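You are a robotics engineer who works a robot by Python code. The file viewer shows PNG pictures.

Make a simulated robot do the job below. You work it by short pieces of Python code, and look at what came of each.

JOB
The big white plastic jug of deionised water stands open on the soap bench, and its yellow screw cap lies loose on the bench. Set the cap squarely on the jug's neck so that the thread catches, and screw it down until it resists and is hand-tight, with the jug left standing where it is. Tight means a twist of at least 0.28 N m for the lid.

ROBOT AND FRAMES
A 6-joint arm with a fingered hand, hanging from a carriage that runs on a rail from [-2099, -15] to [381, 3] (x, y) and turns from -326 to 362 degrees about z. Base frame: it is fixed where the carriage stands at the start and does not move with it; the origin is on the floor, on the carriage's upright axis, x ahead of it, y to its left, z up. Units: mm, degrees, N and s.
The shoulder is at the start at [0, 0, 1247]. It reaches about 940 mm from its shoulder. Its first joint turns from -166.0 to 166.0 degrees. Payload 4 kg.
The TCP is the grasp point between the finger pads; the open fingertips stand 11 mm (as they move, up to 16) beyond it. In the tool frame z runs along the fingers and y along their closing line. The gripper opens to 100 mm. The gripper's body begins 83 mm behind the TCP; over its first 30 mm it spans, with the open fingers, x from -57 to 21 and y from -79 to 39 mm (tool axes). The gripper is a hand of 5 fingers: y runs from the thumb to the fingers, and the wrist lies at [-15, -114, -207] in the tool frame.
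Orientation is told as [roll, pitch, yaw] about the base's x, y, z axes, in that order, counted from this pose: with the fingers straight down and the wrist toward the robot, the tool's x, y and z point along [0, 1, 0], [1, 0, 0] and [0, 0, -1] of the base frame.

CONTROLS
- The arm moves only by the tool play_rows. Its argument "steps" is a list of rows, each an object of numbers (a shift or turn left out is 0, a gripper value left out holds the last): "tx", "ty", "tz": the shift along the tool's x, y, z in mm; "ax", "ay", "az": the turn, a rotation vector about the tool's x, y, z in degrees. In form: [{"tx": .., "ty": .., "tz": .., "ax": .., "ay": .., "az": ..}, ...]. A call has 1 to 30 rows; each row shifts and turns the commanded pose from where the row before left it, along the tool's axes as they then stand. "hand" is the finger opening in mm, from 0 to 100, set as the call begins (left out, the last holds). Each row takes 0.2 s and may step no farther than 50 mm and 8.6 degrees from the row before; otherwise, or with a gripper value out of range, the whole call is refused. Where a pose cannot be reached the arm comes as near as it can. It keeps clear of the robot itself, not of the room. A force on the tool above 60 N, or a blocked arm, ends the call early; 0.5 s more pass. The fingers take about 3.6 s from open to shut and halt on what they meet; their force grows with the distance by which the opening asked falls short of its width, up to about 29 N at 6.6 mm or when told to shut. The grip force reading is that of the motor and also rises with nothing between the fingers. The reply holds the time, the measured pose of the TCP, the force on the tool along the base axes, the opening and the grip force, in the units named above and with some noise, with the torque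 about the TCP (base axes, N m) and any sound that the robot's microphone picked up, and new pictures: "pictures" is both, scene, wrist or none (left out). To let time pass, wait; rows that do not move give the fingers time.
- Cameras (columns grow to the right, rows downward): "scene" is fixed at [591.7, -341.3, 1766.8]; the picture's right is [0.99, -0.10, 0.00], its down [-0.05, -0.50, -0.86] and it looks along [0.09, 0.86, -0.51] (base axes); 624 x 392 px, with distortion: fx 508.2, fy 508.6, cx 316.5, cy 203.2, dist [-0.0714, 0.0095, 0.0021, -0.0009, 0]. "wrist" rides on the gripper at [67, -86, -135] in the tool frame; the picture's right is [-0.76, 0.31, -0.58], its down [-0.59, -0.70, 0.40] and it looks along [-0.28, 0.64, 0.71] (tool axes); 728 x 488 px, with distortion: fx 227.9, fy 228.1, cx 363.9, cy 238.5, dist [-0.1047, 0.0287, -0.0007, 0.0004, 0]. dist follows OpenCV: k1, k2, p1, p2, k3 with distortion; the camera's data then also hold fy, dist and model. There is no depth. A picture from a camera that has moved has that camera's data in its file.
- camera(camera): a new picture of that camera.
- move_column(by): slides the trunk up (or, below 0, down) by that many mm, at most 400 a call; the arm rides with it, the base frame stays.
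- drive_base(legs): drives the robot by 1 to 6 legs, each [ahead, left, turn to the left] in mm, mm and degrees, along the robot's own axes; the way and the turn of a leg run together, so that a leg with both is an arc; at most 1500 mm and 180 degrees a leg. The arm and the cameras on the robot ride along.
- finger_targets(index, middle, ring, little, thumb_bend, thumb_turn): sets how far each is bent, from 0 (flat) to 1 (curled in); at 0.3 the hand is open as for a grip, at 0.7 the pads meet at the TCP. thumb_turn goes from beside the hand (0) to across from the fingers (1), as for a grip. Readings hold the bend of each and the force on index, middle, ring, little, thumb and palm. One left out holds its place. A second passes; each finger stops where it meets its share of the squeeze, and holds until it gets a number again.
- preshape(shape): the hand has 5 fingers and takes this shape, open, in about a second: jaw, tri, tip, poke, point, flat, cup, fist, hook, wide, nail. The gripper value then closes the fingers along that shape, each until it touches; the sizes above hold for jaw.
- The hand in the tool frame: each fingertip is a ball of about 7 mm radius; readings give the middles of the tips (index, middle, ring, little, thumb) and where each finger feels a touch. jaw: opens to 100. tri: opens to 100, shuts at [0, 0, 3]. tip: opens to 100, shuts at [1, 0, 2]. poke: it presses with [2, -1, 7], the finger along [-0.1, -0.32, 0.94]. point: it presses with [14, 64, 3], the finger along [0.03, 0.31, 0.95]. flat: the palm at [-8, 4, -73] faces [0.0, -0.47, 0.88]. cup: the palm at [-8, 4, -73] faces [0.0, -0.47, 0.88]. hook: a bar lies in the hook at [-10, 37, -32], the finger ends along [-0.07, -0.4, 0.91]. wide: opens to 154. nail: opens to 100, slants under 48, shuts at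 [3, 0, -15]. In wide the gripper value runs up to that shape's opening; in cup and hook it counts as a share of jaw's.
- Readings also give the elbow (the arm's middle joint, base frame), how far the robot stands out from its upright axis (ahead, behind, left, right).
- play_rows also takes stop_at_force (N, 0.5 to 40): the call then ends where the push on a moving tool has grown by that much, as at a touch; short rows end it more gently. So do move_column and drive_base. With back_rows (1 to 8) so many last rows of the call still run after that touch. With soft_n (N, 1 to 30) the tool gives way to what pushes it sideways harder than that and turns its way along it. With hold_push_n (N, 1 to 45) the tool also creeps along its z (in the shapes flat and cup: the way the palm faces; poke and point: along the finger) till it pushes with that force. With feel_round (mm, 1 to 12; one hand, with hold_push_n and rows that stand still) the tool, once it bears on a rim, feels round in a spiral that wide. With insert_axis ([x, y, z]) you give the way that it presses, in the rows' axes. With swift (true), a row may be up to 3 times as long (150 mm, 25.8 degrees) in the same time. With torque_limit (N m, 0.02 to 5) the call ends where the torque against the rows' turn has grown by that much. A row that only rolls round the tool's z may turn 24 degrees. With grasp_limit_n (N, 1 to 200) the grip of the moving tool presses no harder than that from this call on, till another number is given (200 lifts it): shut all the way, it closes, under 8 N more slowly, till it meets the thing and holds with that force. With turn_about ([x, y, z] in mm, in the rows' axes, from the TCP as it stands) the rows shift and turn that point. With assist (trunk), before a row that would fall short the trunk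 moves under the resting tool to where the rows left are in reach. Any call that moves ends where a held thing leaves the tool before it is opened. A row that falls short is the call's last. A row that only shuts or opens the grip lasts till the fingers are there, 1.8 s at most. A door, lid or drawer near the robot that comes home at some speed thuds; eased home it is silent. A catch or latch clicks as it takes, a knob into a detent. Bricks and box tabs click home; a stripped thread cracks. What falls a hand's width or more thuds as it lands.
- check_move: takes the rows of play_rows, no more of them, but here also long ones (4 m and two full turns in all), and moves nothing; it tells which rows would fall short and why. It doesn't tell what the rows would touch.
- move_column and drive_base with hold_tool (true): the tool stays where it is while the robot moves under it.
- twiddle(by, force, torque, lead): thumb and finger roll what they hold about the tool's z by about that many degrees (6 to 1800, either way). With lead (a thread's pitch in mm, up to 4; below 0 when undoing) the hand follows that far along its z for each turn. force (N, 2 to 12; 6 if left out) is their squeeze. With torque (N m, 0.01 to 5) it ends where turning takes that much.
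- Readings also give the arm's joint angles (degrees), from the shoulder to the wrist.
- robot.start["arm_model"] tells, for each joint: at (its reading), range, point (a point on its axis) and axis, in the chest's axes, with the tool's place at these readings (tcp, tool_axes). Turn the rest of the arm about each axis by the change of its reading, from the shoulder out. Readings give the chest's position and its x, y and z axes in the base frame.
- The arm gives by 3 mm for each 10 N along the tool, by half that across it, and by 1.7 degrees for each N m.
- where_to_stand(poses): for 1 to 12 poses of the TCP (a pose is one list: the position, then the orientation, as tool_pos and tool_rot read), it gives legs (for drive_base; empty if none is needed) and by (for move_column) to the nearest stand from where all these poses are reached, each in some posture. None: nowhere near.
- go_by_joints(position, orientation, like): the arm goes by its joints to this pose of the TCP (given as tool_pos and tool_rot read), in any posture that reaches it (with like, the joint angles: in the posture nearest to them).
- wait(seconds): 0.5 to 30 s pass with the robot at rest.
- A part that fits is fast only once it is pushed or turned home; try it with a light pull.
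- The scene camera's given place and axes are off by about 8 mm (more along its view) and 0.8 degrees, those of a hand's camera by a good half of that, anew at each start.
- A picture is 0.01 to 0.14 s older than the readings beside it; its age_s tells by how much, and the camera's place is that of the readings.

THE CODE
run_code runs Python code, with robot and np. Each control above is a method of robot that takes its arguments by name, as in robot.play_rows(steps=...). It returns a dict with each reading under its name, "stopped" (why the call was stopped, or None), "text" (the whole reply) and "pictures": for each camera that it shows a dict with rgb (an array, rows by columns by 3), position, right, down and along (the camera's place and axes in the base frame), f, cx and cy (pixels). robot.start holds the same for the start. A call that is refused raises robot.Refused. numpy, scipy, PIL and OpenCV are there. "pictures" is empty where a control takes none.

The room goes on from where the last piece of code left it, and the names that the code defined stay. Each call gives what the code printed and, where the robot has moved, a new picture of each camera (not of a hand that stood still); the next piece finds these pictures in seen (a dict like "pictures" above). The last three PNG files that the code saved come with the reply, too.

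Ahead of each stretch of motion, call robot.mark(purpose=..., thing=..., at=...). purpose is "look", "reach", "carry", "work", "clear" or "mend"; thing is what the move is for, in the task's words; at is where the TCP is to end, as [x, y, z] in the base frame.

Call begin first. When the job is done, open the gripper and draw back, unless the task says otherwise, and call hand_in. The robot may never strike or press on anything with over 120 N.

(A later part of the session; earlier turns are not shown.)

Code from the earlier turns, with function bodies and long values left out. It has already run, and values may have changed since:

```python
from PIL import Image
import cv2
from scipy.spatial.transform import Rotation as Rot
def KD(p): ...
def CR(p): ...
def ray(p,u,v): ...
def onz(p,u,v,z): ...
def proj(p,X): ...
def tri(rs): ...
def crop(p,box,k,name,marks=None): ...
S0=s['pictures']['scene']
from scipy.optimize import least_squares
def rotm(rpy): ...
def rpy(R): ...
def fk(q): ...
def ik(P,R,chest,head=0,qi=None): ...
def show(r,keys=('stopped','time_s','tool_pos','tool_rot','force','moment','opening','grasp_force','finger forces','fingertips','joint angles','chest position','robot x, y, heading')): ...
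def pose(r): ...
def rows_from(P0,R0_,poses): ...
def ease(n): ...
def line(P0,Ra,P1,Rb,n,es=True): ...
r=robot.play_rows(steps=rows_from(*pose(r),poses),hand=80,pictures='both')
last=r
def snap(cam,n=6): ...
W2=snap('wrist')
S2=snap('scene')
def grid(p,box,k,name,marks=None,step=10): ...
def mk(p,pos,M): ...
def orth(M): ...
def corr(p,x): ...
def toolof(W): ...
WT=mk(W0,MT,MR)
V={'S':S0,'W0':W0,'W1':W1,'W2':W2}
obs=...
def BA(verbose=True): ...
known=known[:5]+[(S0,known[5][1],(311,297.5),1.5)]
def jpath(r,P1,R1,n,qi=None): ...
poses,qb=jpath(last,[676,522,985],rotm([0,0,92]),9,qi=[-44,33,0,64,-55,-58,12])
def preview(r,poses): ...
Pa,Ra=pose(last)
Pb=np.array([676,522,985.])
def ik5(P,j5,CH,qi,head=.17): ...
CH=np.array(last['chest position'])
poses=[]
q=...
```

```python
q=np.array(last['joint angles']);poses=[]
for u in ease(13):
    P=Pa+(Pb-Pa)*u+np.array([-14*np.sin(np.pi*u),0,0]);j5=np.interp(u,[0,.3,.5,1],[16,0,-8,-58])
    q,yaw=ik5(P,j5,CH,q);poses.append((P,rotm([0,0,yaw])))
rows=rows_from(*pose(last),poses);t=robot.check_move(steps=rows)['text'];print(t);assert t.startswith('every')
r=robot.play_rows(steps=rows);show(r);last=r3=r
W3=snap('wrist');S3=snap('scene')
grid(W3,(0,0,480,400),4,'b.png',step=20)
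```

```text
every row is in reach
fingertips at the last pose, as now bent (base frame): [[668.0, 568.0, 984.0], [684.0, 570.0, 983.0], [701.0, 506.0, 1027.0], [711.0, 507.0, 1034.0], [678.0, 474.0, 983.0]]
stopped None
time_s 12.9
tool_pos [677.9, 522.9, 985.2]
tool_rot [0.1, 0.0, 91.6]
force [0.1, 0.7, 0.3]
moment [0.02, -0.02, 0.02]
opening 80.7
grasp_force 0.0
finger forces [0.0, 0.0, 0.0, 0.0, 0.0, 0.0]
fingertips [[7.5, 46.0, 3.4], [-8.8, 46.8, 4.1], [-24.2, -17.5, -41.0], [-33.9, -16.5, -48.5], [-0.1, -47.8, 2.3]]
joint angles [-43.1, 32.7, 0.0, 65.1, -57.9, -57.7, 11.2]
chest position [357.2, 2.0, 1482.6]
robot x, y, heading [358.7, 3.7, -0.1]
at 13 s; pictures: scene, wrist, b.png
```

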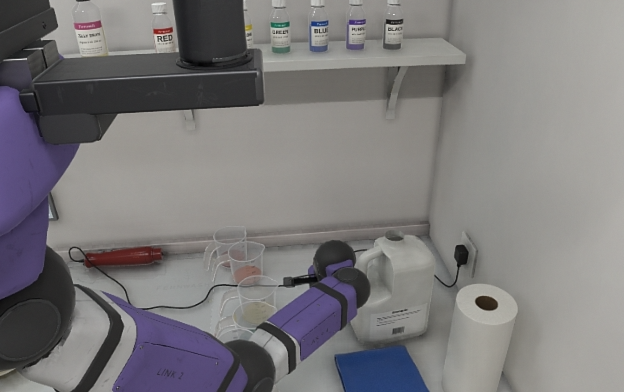

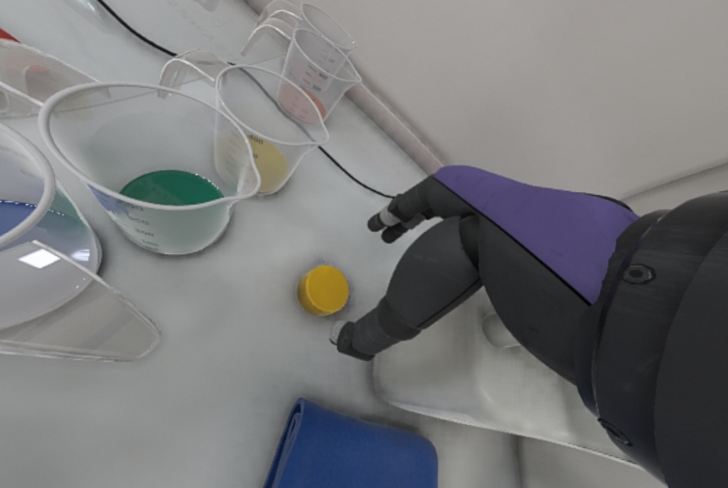

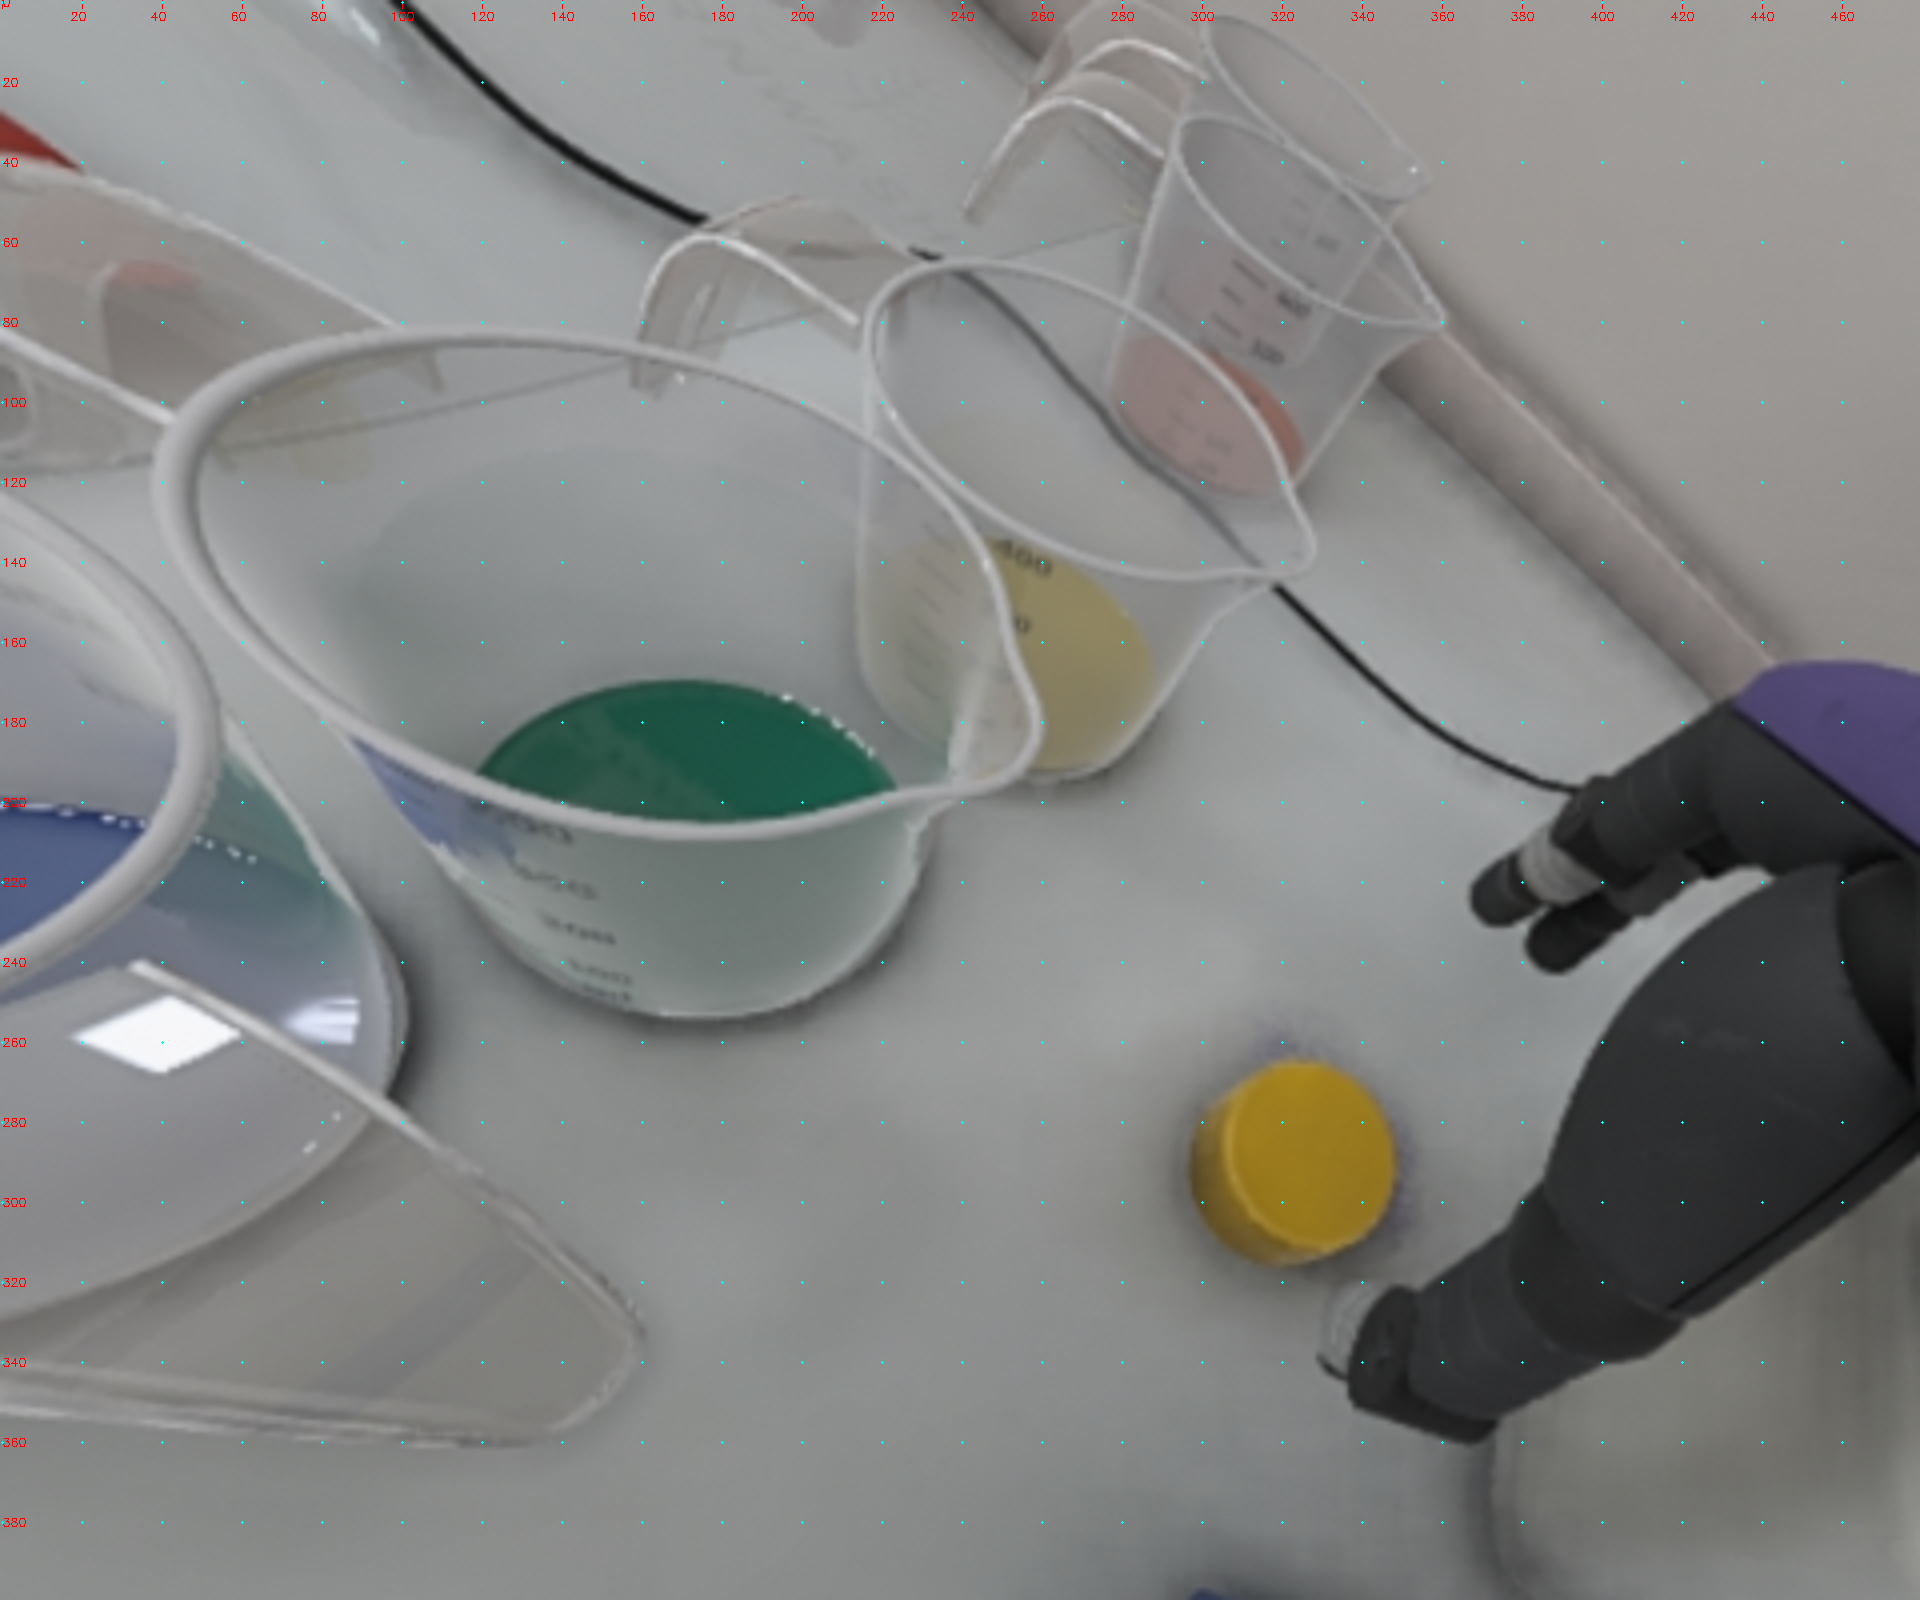

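```python
V['W3']=W3
for n,uv in dict(cap=(327,287.5),gsp=(257,190),ysp=(327,140),osp=(360,80),oh=(241.5,55),o300=(316,87.5),cl=(300,398)).items(): obs[n]['W3']=uv
cal=BA()
from scipy.spatial import ConvexHull
def ycontour(p,box,k=6):
    a=np.array(Image.fromarray(p['rgb']).crop(box).resize(((box[2]-box[0])*k,(box[3]-box[1])*k),Image.BICUBIC)).astype(float)
    y=(a[...,0]-a[...,2])/(a[...,0]+a[...,2]+10)
    cs,_=cv2.findContours((y>.30).astype(np.uint8),cv2.RETR_EXTERNAL,cv2.CHAIN_APPROX_NONE)
    c=max(cs,key=len)[:,0,:].astype(float);return ((c+.5)/k-.5+box[:2])[::4]
th=np.linspace(0,2*np.pi,90,endpoint=False);CIR=np.c_[np.cos(th),np.sin(th),0*th]
def sil(p,c,rad,h,pts,R=np.eye(3)):
    X=np.r_[CIR*(rad-.5),CIR*rad-[0,0,1],CIR*rad-[0,0,h]]@R.T+c;E=ConvexHull(proj(p,X)).equations
    return (pts@E[:,:2].T+E[:,2]).max(1)
CS={'S':ycontour(S0,(295,305,340,350)),'W2':ycontour(W2,(250,225,305,280)),'W3':ycontour(W3,(285,250,360,325))}
for use in (['S','W2','W3'],['W2','W3']):
    rr=least_squares(lambda x:np.concatenate([sil(corr(V[c],cal),x[:3],x[3],x[4],CS[c]) for c in use]),[678,527,920,23,24.])
    print(use,rr.x,rr.fun.std())
Sc=corr(S0,cal)
for z in (1140,1150,1160,1170): print(onz(Sc,394.2,235.0,z))
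W=corr(W3,cal);print('jug base',onz(W,374,375,900),onz(W,385,402,900));W=corr(W2,cal);print(onz(W,319,243,900),onz(W,330,285,900))
```

```text
cal [-2.47  7.73  0.35 -0.24 -0.35  0.25 -4.44  5.85  6.18 -0.09 -0.02  0.66] 
sd  [0.85 0.77 1.37 0.18 0.2  0.1  5.65 5.24 8.88 0.23 0.27 0.21]
cap [674.95 524.15 923.43] [1.43 2.32 4.09] {'S': [-0.4, 0.3], 'W2': [0.1, 0.0], 'W3': [0.5, 0.0]}
gsp [582.74 521.74 983.98] [0.87 1.98 2.71] {'S': [0.3, 0.1], 'W2': [0.2, -0.7], 'W3': [-0.4, 0.0]}
ysp [590.36 611.19 985.84] [0.92 3.19 2.7 ] {'S': [-0.0, -0.4], 'W2': [0.4, -0.1], 'W3': [-0.5, 0.1]}
osp [561.18 762.62 987.88] [1.29 4.45 2.57] {'S': [0.3, 0.1], 'W2': [-0.4, -0.2], 'W3': [0.1, 0.0]}
oh [421.16 720.26 920.58] [2.04 3.   2.51] {'S': [-0.3, -1.1], 'W2': [0.5, -0.0], 'W3': [-1.2, 0.3]}
yh [448.04 578.3  926.53] [1.95 2.92 4.13] {'S': [-0.2, -0.1], 'W2': [0.1, 0.1]}
fl1 [410.52 674.83 889.71] [2.91 5.07 5.67] {'S': [0.5, 0.4], 'W2': [-0.2, -0.5]}
fl2 [417.63 490.56 896.49] [2.01 1.62 3.78] {'S': [0.5, 0.2], 'W2': [-0.2, -0.3]}
o300 [530.06 712.86 962.97] [1.43 3.78 2.67] {'S': [-0.1, -0.1], 'W2': [-0.2, 0.2], 'W3': [0.2, 0.0]}
o200 [528.75 719.   939.92] [ 1.89 11.89 10.44] {'S': [0.1, 0.0], 'W2': [-0.1, -0.1]}
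cl [698.46 435.3  917.56] [1.6  1.1  3.34] {'S': [-1.7, 0.5], 'W2': [0.3, -0.2], 'W3': [0.6, 0.1]}
cl2 [874.67 292.29 932.21] [1.84 1.35 2.14] {'W0': [0.1, 1.1], 'W1': [-0.8, -0.4], 'W2': [0.7, 0.1]}
clb [731.68 262.15 910.89] [1.27 1.   1.86] {'W0': [0.3, -1.1], 'W1': [0.5, 0.4], 'W2': [-1.1, -0.4]}
roll [ 963.9   323.6  1134.49] [9.4  9.96 9.31] {'S': [-0.0, -0.1], 'W1': [0.0, 0.1]}
wall [1053.07  887.5   899.4 ] [ 7.32 10.63  7.24] {'S': [-0.0, -0.3], 'W2': [-0.3, 0.7]}
[[-0.5, -0.0], [-0.4, -0.1], [0.8, 0.5], [0.3, 1.0], [-0.4, -0.2], [1.4, -1.3]]
['S', 'W2', 'W3'] [675.85 525.16 922.82  22.27  21.13] 0.3766780401223428
['W2', 'W3'] [675.24 524.24 924.8   22.08  21.01] 0.40397731267291964
[ 847.32  552.64 1140.  ]
[ 843.12  538.24 1150.  ]
[ 838.92  523.83 1160.  ]
[ 834.72  509.43 1170.  ]
jug base [770.78 482.16 900.  ] [793.73 463.79 900.  ]
[758.58 553.93 900.  ] [771.48 473.58 900.  ]
at 13 s; pictures: none, as the robot has not moved
```

```python
robot.mark(purpose='reach',thing='yellow screw cap',at=[675,524.7,916.5])
P,R=toolof(W3);print(P,rpy(R))
Pm=(P+pose(last)[0])/2
Rg=rotm([0,0,91.7])
r=robot.play_rows(steps=rows_from(Pm,Rg,line(Pm,Rg,[675.2,524.7,916.5],Rg,6)),hand=62);show(r);last=r4=r
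W4=snap('wrist');P,R=toolof(W4);print(P,rpy(R))
W=corr(W4,cal)
grid(W4,(280,190,460,370),6,'b.png',np.r_[proj(W,CIR[::3]*22.2+[675.5,524.7,923.5]),proj(W,np.array(r['fingertips'])@R.T+P)])
```

```text
[677.9  523.2  985.77] [ 0.1  -0.06 91.63]
stopped None
time_s 14.5
tool_pos [673.5, 523.9, 917.7]
tool_rot [0.2, 0.0, 91.5]
force [-0.2, -0.3, 0.1]
moment [-0.03, 0.01, 0.04]
opening 63.7
grasp_force 0.0
finger forces [0.0, 0.1, 0.0, 0.0, 0.0, 0.0]
fingertips [[9.3, 38.3, 4.5], [-8.8, 38.3, 4.3], [-24.3, -16.0, -41.9], [-33.4, -16.2, -47.8], [0.2, -39.2, 3.2]]
joint angles [-44.9, 30.8, 0.0, 55.2, -43.5, -50.2, -4.3]
chest position [357.2, 2.0, 1482.6]
robot x, y, heading [358.7, 3.7, -0.1]
[674.43 525.19 918.3 ] [ 0.16 -0.12 91.58]
at 14 s; pictures: scene, wrist, b.png
```

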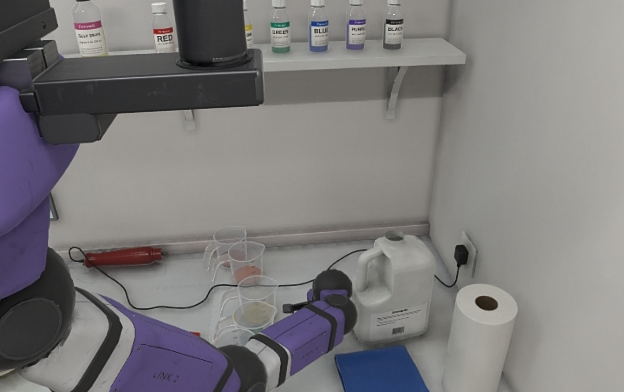

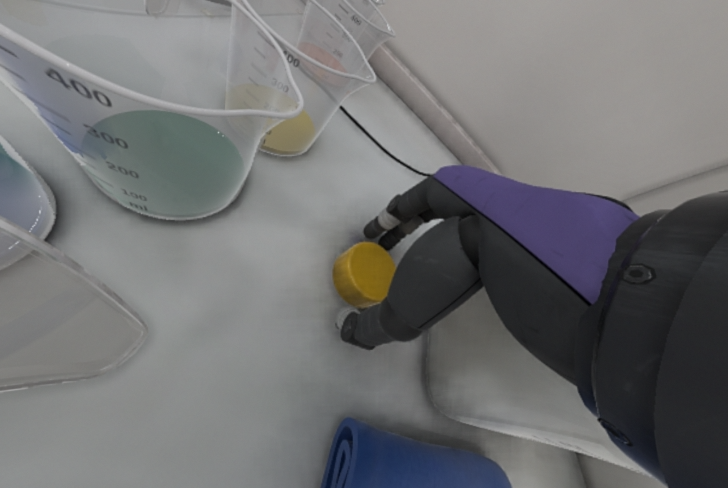

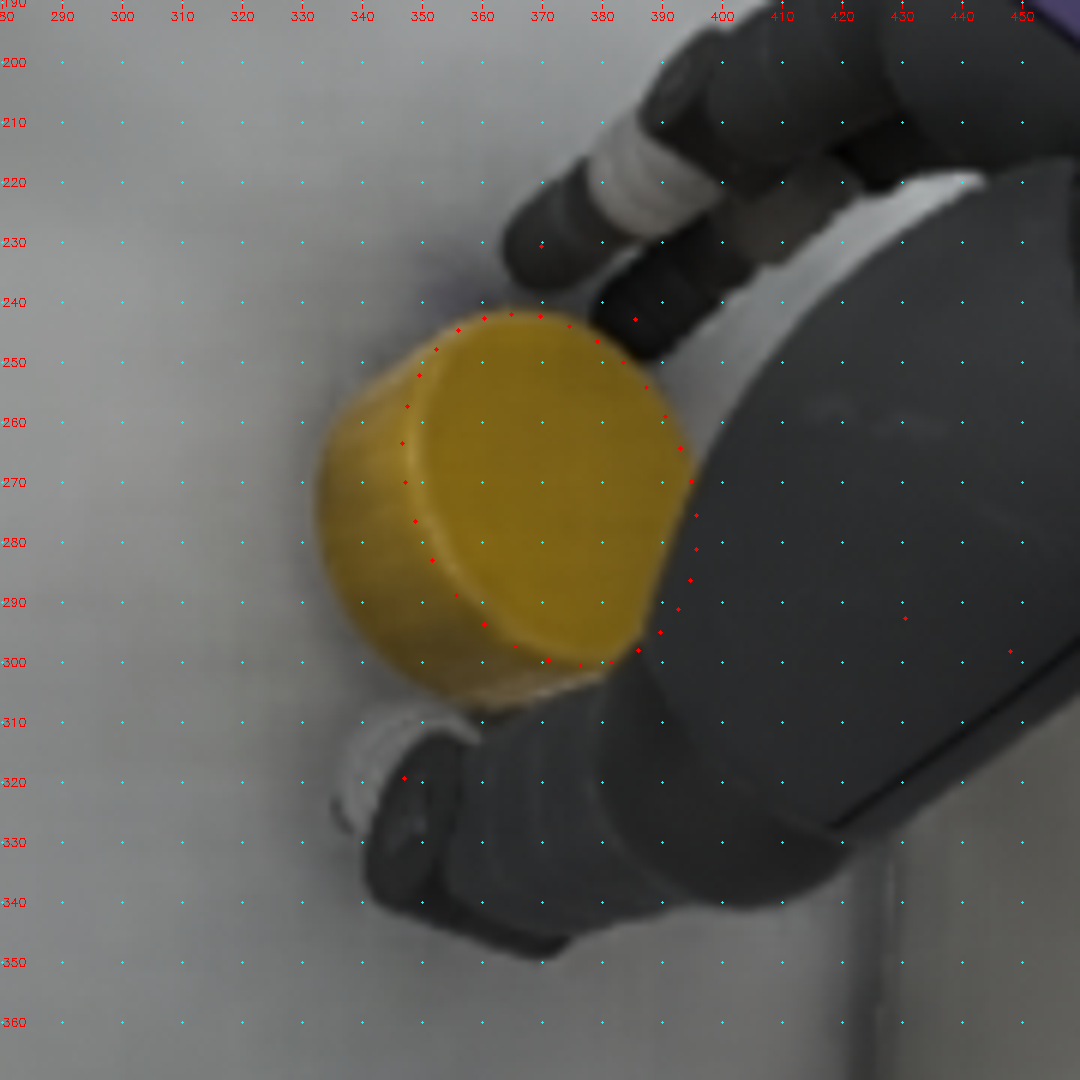

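```python
r=robot.play_rows(steps=[{}],hand=0,grasp_limit_n=16);print(r['text']);last=r5=r
W5=snap('wrist');P,R=toolof(W5);print(P,rpy(R))
W=corr(W5,cal)
grid(W5,(280,190,460,370),6,'b.png',np.r_[proj(W,CIR[::3]*22.2+[675.5,524.7,923.5]),proj(W,np.array(r['fingertips'])@R.T+P)])
```

```text
time_s: 16.8
tool_pos: [673.5, 523.8, 917.7]
tool_rot: [0.2, 0.0, 91.5]
force: [-0.4, -0.6, -0.8]
mean force: [-0.06, 0.04, 0.22]
moment: [0.02, 0.01, 0.0]
opening: 36.4
grasp_force: 11.3
shape: tri
bend: [0.58, 0.57, 0.98, 1.0, 0.55, 1.0]
finger forces: [6.3, 5.2, 0.0, 0.0, 11.8, 0.0]
fingertips: [[9.3, 22.2, 3.6], [-9.1, 24.5, 3.7], [-23.3, -18.0, -48.0], [-31.8, -18.8, -55.7], [-0.2, -32.0, 2.7]]
touch: [[7.2, 17.2, 4.4], [-8.2, 19.5, 2.6], -, -, [-0.3, -26.6, 3.1]]
joint angles: [-44.9, 30.8, 0.0, 55.3, -43.5, -50.2, -4.2]
elbow: [516.8, 157.4, 1185.3]
joints allow a turn about the tool's z of: [100.0, -20.0]
trunk travel left (down, up): [-595.0, 5.0]
robot x, y, heading: [358.7, 3.7, -0.1]
stands out: [380.0, 100.0, 581.0, 100.0]
chest position: [357.2, 2.0, 1482.6]
chest axes: [[1.0, -0.003, 0.0], [0.003, 1.0, 0.0], [0.0, 0.0, 1.0]]
[674.4  525.1  918.28] [ 0.15 -0.1  91.54]
at 17 s; pictures: scene, wrist, b.png
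```

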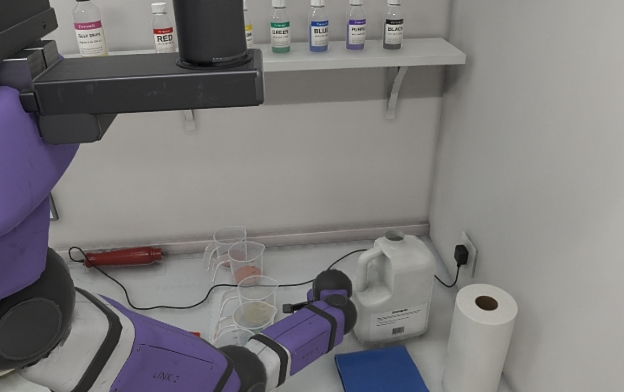

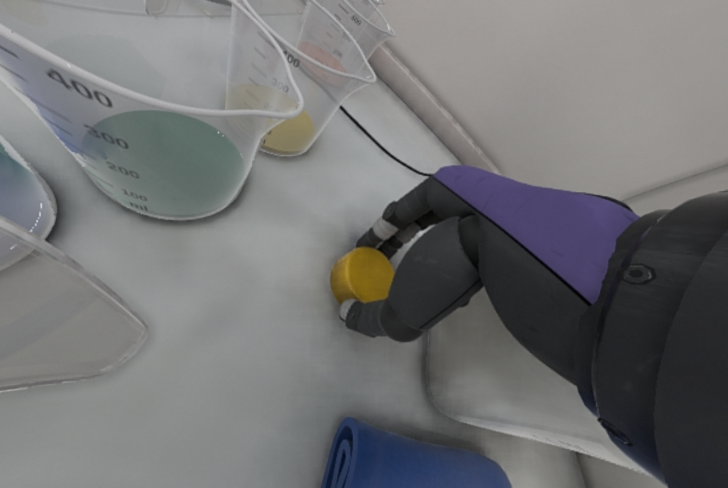

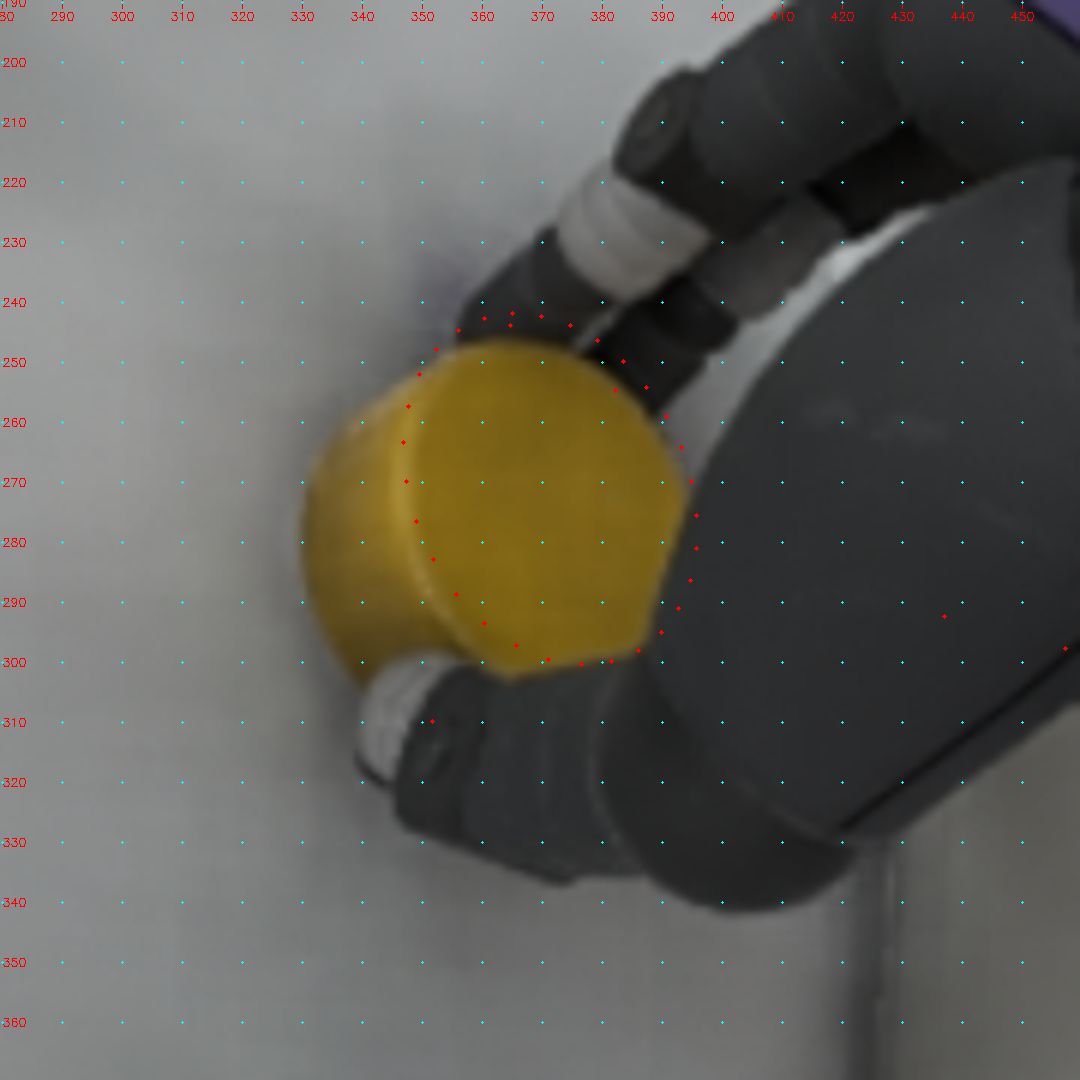

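```python
c4=ycontour(W4,(320,230,405,320));c5=ycontour(W5,(320,230,405,320))
CS['W4']=c4[~((c4[:,0]>378)&(c4[:,1]>266))];V['W4']=W4
rr=least_squares(lambda x:np.concatenate([sil(corr(V[c],cal),x[:3],x[3],x[4],CS[c]) for c in CS]),[678,527,920,23,24.]);print(rr.x,rr.fun.std());CAPX=rr.x
def free(c): return c[~((c[:,0]>378)&(c[:,1]>271))&~((c[:,0]>337)&(c[:,1]>294))]
WTc=corr(WT,cal);FL=np.diag([1,-1,-1.])
P,R=toolof(W5)
rr=least_squares(lambda x:sil(corr(W5,cal),np.r_[x,CAPX[2]],CAPX[3],CAPX[4],free(c5)),[675,520.]);print(rr.x,rr.fun.std());capT=R.T@(np.r_[rr.x,CAPX[2]]-P);print('cap top in tool',capT)
for P in ([675,530,1000],[680,560,1080],[690,590,1140],[720,590,1185],[770,570,1210],[841,531,1215],[841,531,1240],[841,531,1170]):
    o=[]
    for j5 in (-40,-55,-70,-80):
        q,yaw=ik5(np.array(P,float),j5,CH,np.array([-45,40,0,70,j5,-70,30.]));o.append((round(yaw),q[[0,3,5,6]].round().tolist()))
    print(P,o)
```

```text
[674.84 523.94 926.93  21.52  23.16] 0.6075401824936474
[675.15 519.41] 0.571954852136078
cap top in tool [-0.57 -5.69 -8.66]
[675, 530, 1000] [(75, [-48.0, 77.0, -65.0, 15.0]), (87, [-45.0, 70.0, -61.0, 16.0]), (110, [-41.0, 48.0, -53.0, 2.0]), (123, [-40.0, 41.0, -53.0, -3.0])]
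[680, 560, 1080] [(67, [-51.0, 81.0, -75.0, 26.0]), (74, [-48.0, 77.0, -71.0, 32.0]), (89, [-45.0, 66.0, -64.0, 30.0]), (114, [-43.0, 42.0, -55.0, 10.0])]
[690, 590, 1140] [(63, [-53.0, 78.0, -81.0, 32.0]), (69, [-51.0, 74.0, -77.0, 40.0]), (82, [-47.0, 65.0, -69.0, 40.0]), (107, [-44.0, 43.0, -57.0, 21.0])]
[720, 590, 1185] [(57, [-52.0, 77.0, -85.0, 36.0]), (60, [-50.0, 73.0, -82.0, 46.0]), (72, [-47.0, 66.0, -75.0, 49.0]), (99, [-43.0, 44.0, -60.0, 29.0])]
[770, 570, 1210] [(52, [-48.0, 74.0, -87.0, 37.0]), (54, [-46.0, 71.0, -84.0, 48.0]), (66, [-43.0, 63.0, -76.0, 51.0]), (90, [-39.0, 45.0, -62.0, 34.0])]
[841, 531, 1215] [(48, [-41.0, 69.0, -84.0, 35.0]), (53, [-39.0, 64.0, -80.0, 44.0]), (72, [-35.0, 49.0, -67.0, 37.0]), (83, [-33.0, 45.0, -62.0, 35.0])]
[841, 531, 1240] [(44, [-42.0, 70.0, -88.0, 38.0]), (47, [-40.0, 66.0, -85.0, 49.0]), (61, [-37.0, 57.0, -75.0, 50.0]), (79, [-34.0, 45.0, -64.0, 40.0])]
[841, 531, 1170] [(54, [-40.0, 66.0, -77.0, 28.0]), (63, [-37.0, 59.0, -71.0, 32.0]), (87, [-33.0, 38.0, -59.0, 19.0]), (90, [-32.0, 44.0, -59.0, 27.0])]
at 17 s; pictures: none, as the robot has not moved
```

```python
from scipy.interpolate import PchipInterpolator
P0=pose(last)[0]
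WP=np.array([[*P0,91.5],[673,528,1000,90],[678,555,1085,86],[692,582,1150,83],[728,586,1203,81],[780,566,1224,79],[840,537,1225,78]])
d=np.r_[0,np.cumsum(np.linalg.norm(np.diff(WP[:,:3],axis=0),axis=1))];sp=PchipInterpolator(d/d[-1],WP)
poses=[(w[:3],rotm([0,0,w[3]])) for w in sp(ease(18))]
preview(last,poses)
rows=rows_from(*pose(last),poses);t=robot.check_move(steps=rows)['text'];print(t);assert t.startswith('every')
robot.mark(purpose='carry',thing='yellow screw cap',at=[841,536,1165])
r=robot.play_rows(steps=rows);print(r['text']);last=r6=r
W6=snap('wrist');S6=snap('scene')
grid(W6,(260,200,440,380),6,'b.png')
grid(S6,(340,160,460,280),9,'c.png')
```

```text
[673. 524. 932.] [ 0.   0.  91.4] [-44.  31.   0.  58. -46. -52.  -1.] 0.0 [730. 565. 992.]
[673. 525. 950.] [ 0.   0.  91.1] [-44.  31.   0.  62. -49. -54.   3.] 0.0 [ 730.  566. 1010.]
[673. 526. 970.] [ 0.   0.  90.7] [-44.  31.   0.  65. -53. -57.   8.] 0.0 [ 731.  566. 1030.]
[673. 527. 993.] [ 0.   0.  90.2] [-44.  32.   0.  67. -57. -59.  13.] 0.0 [ 731.  568. 1053.]
[ 673.  531. 1018.] [ 0.   0.  89.4] [-44.  34.   0.  69. -62. -61.  20.] 0.0 [ 732.  570. 1078.]
[ 675.  539. 1044.] [ 0.   0.  88.1] [-44.  36.   0.  70. -66. -63.  26.] 0.0 [ 734.  577. 1104.]
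[ 677.  550. 1072.] [ 0.   0.  86.7] [-45.  39.   0.  71. -69. -65.  32.] 0.0 [ 737.  586. 1132.]
[ 680.  561. 1099.] [ 0.   0.  85.3] [-46.  43.   0.  70. -72. -66.  37.] 0.0 [ 741.  596. 1159.]
[ 685.  575. 1127.] [ 0.  0. 84.] [-46.  47.   0.  67. -74. -68.  41.] 0.0 [ 747.  608. 1187.]
[ 693.  582. 1153.] [ 0.   0.  82.9] [-46.  51.   0.  65. -76. -68.  45.] 0.0 [ 756.  615. 1213.]
[ 707.  585. 1180.] [ 0.   0.  81.9] [-46.  55.   0.  62. -79. -69.  48.] 0.0 [ 770.  616. 1240.]
[ 726.  586. 1202.] [ 0.   0.  81.1] [-44.  59.   0.  58. -79. -69.  48.] 0.0 [ 790.  617. 1262.]
[ 748.  581. 1215.] [ 0.   0.  80.1] [-43.  61.   0.  55. -78. -68.  46.] 0.0 [ 812.  610. 1275.]
[ 772.  570. 1223.] [ 0.   0.  79.2] [-41.  63.   0.  52. -78. -67.  45.] 0.0 [ 836.  598. 1283.]
[ 793.  560. 1224.] [ 0.   0.  78.7] [-39.  64.   0.  50. -76. -67.  41.] 0.0 [ 858.  588. 1284.]
[ 811.  552. 1225.] [ 0.   0.  78.3] [-37.  65.   0.  47. -74. -66.  38.] 0.0 [ 876.  579. 1285.]
[ 827.  544. 1225.] [ 0.   0.  78.1] [-36.  66.   0.  45. -72. -65.  35.] 0.0 [ 892.  571. 1285.]
[ 840.  537. 1225.] [ 0.  0. 78.] [-35.  67.   0.  42. -71. -64.  32.] 0.0 [ 905.  564. 1285.]
every row is in reach
fingertips at the last pose, as now bent (base frame): [[835.0, 559.0, 1222.0], [853.0, 558.0, 1223.0], [858.0, 513.0, 1273.0], [867.0, 512.0, 1283.0], [833.0, 505.0, 1222.0]]
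time_s: 20.8
tool_pos: [838.1, 536.9, 1224.8]
tool_rot: [0.0, -0.4, 78.3]
force: [0.3, -0.3, 0.0]
moment: [-0.02, 0.01, 0.0]
opening: 36.2
grasp_force: 11.0
shape: tri
bend: [0.58, 0.56, 1.0, 1.0, 0.55, 1.0]
finger forces: [6.4, 5.3, 0.0, 0.1, 11.8, 0.1]
fingertips: [[9.3, 22.2, 3.6], [-8.1, 23.3, 3.0], [-23.3, -18.7, -55.2], [-32.2, -17.0, -63.1], [-1.5, -31.7, 3.3]]
touch: [[7.0, 16.6, 4.8], [-8.4, 19.9, 3.6], -, -, [-1.1, -27.5, 2.7]]
joint angles: [-34.9, 67.0, 0.0, 43.4, -72.0, -64.0, 33.1]
elbow: [650.0, 205.4, 1367.9]
joints allow a turn about the tool's z of: [30.0, -10.0]
trunk travel left (down, up): [-595.0, 5.0]
robot x, y, heading: [358.7, 3.7, -0.1]
stands out: [552.0, 99.0, 592.0, 99.0]
chest position: [357.2, 2.0, 1482.6]
chest axes: [[1.0, -0.0029, 0.0], [0.0029, 1.0, 0.0], [0.0, 0.0, 1.0]]
at 21 s; pictures: scene, wrist, b.png, c.png
```

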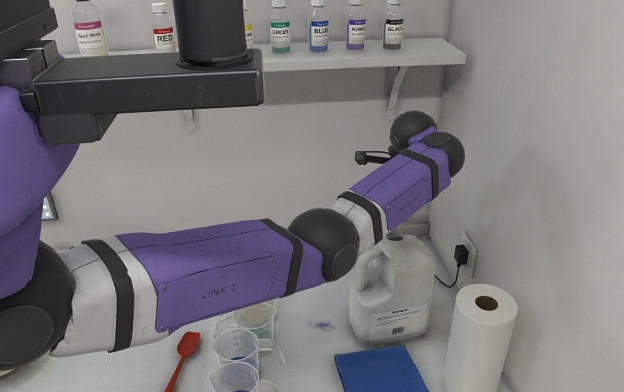

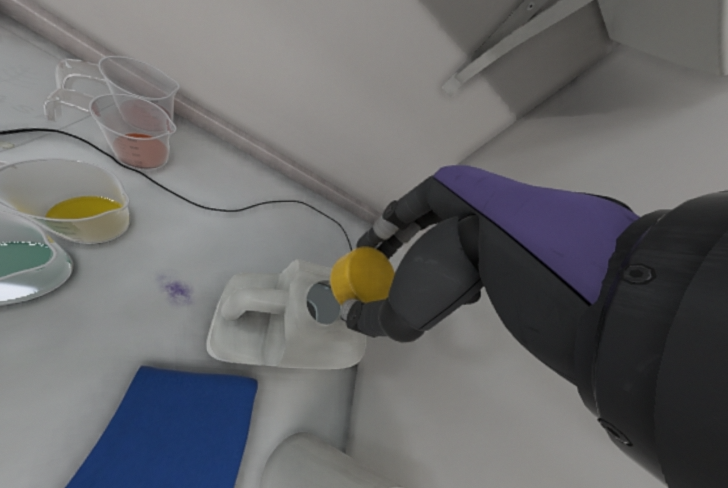

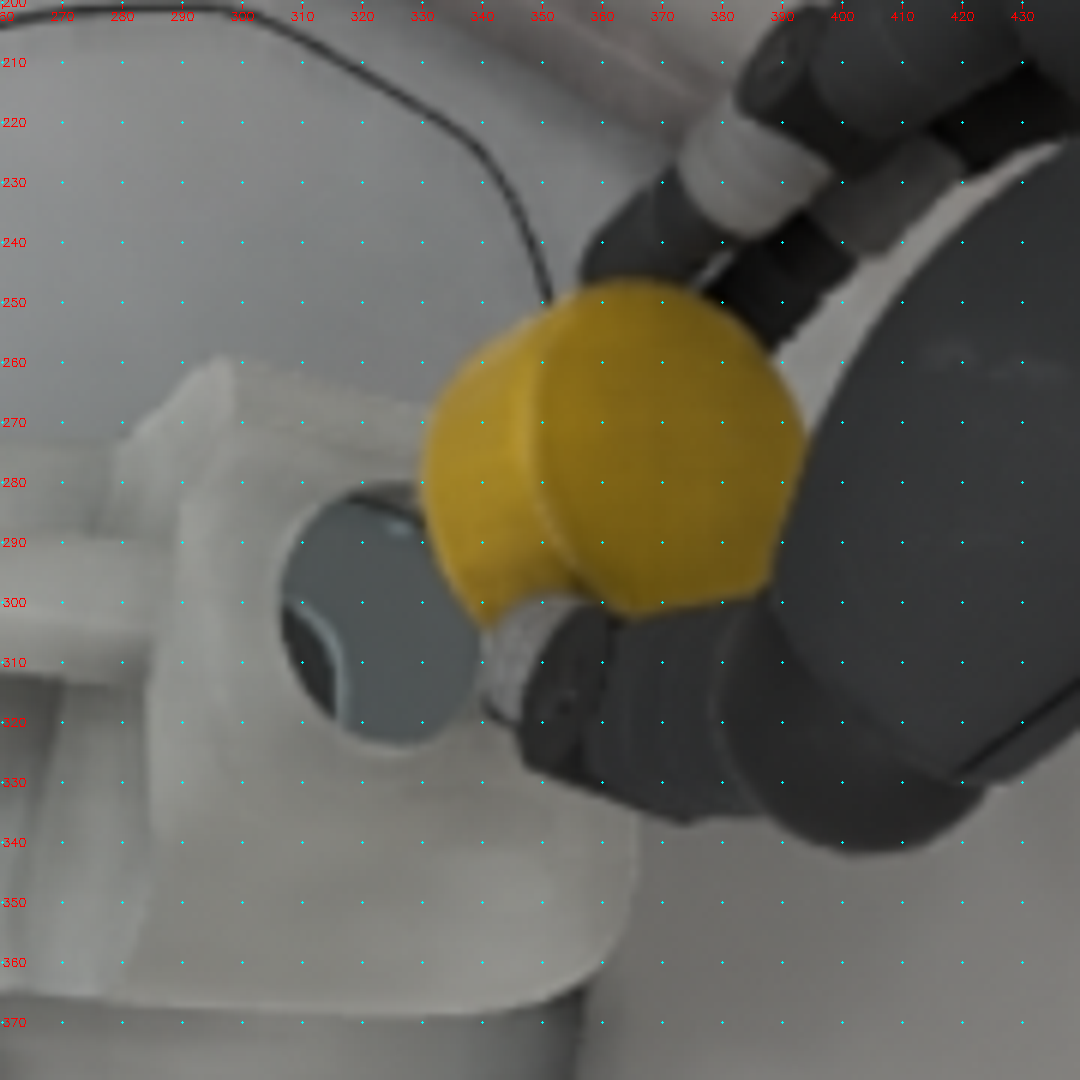

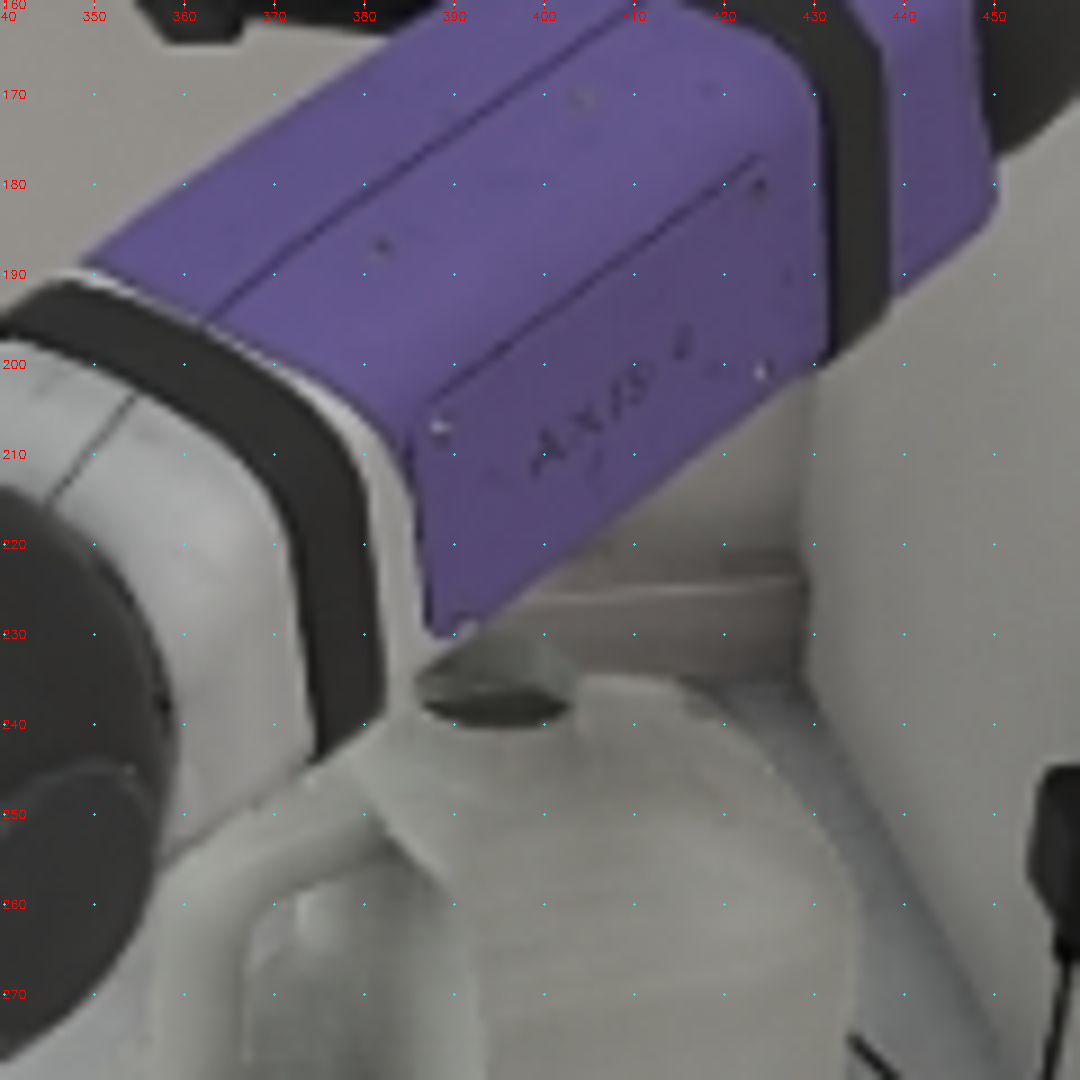

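```python
def enh(p,lo,hi):
    g=dict(p);g['rgb']=np.clip((p['rgb'].astype(float)-lo)*255/(hi-lo),0,255).astype(np.uint8);return g
a=grid(enh(W6,70,165),(290,268,356,334),12,None,step=5);b=grid(enh(S2,70,190),(378,220,411,253),24,None,step=5)
Image.fromarray(np.hstack([a,b])).save('a.png')
grid(W6,(0,0,560,400),3,'b.png',step=20)
a=grid(W4,(220,0,420,140),5,None);b=grid(S6,(370,55,440,125),10,None)
Image.fromarray(np.hstack([a,b])).save('c.png')
def stain(p,box):
    a=p['rgb'][box[1]:box[3],box[0]:box[2]].astype(float);w=np.clip((a[...,2]-a[...,1])/a[...,2]-.05,0,None)
    yy,xx=np.mgrid[box[1]:box[3],box[0]:box[2]];return (w*xx).sum()/w.sum(),(w*yy).sum()/w.sum()
print(stain(S6,(303,313,341,339)),stain(W6,(150,268,205,315)))
```

```text
(np.float64(322.61059410011006), np.float64(325.00155928420406)) (np.float64(177.4145483812359), np.float64(289.8958036327927))
at 21 s; pictures: a.png, b.png, c.png
```

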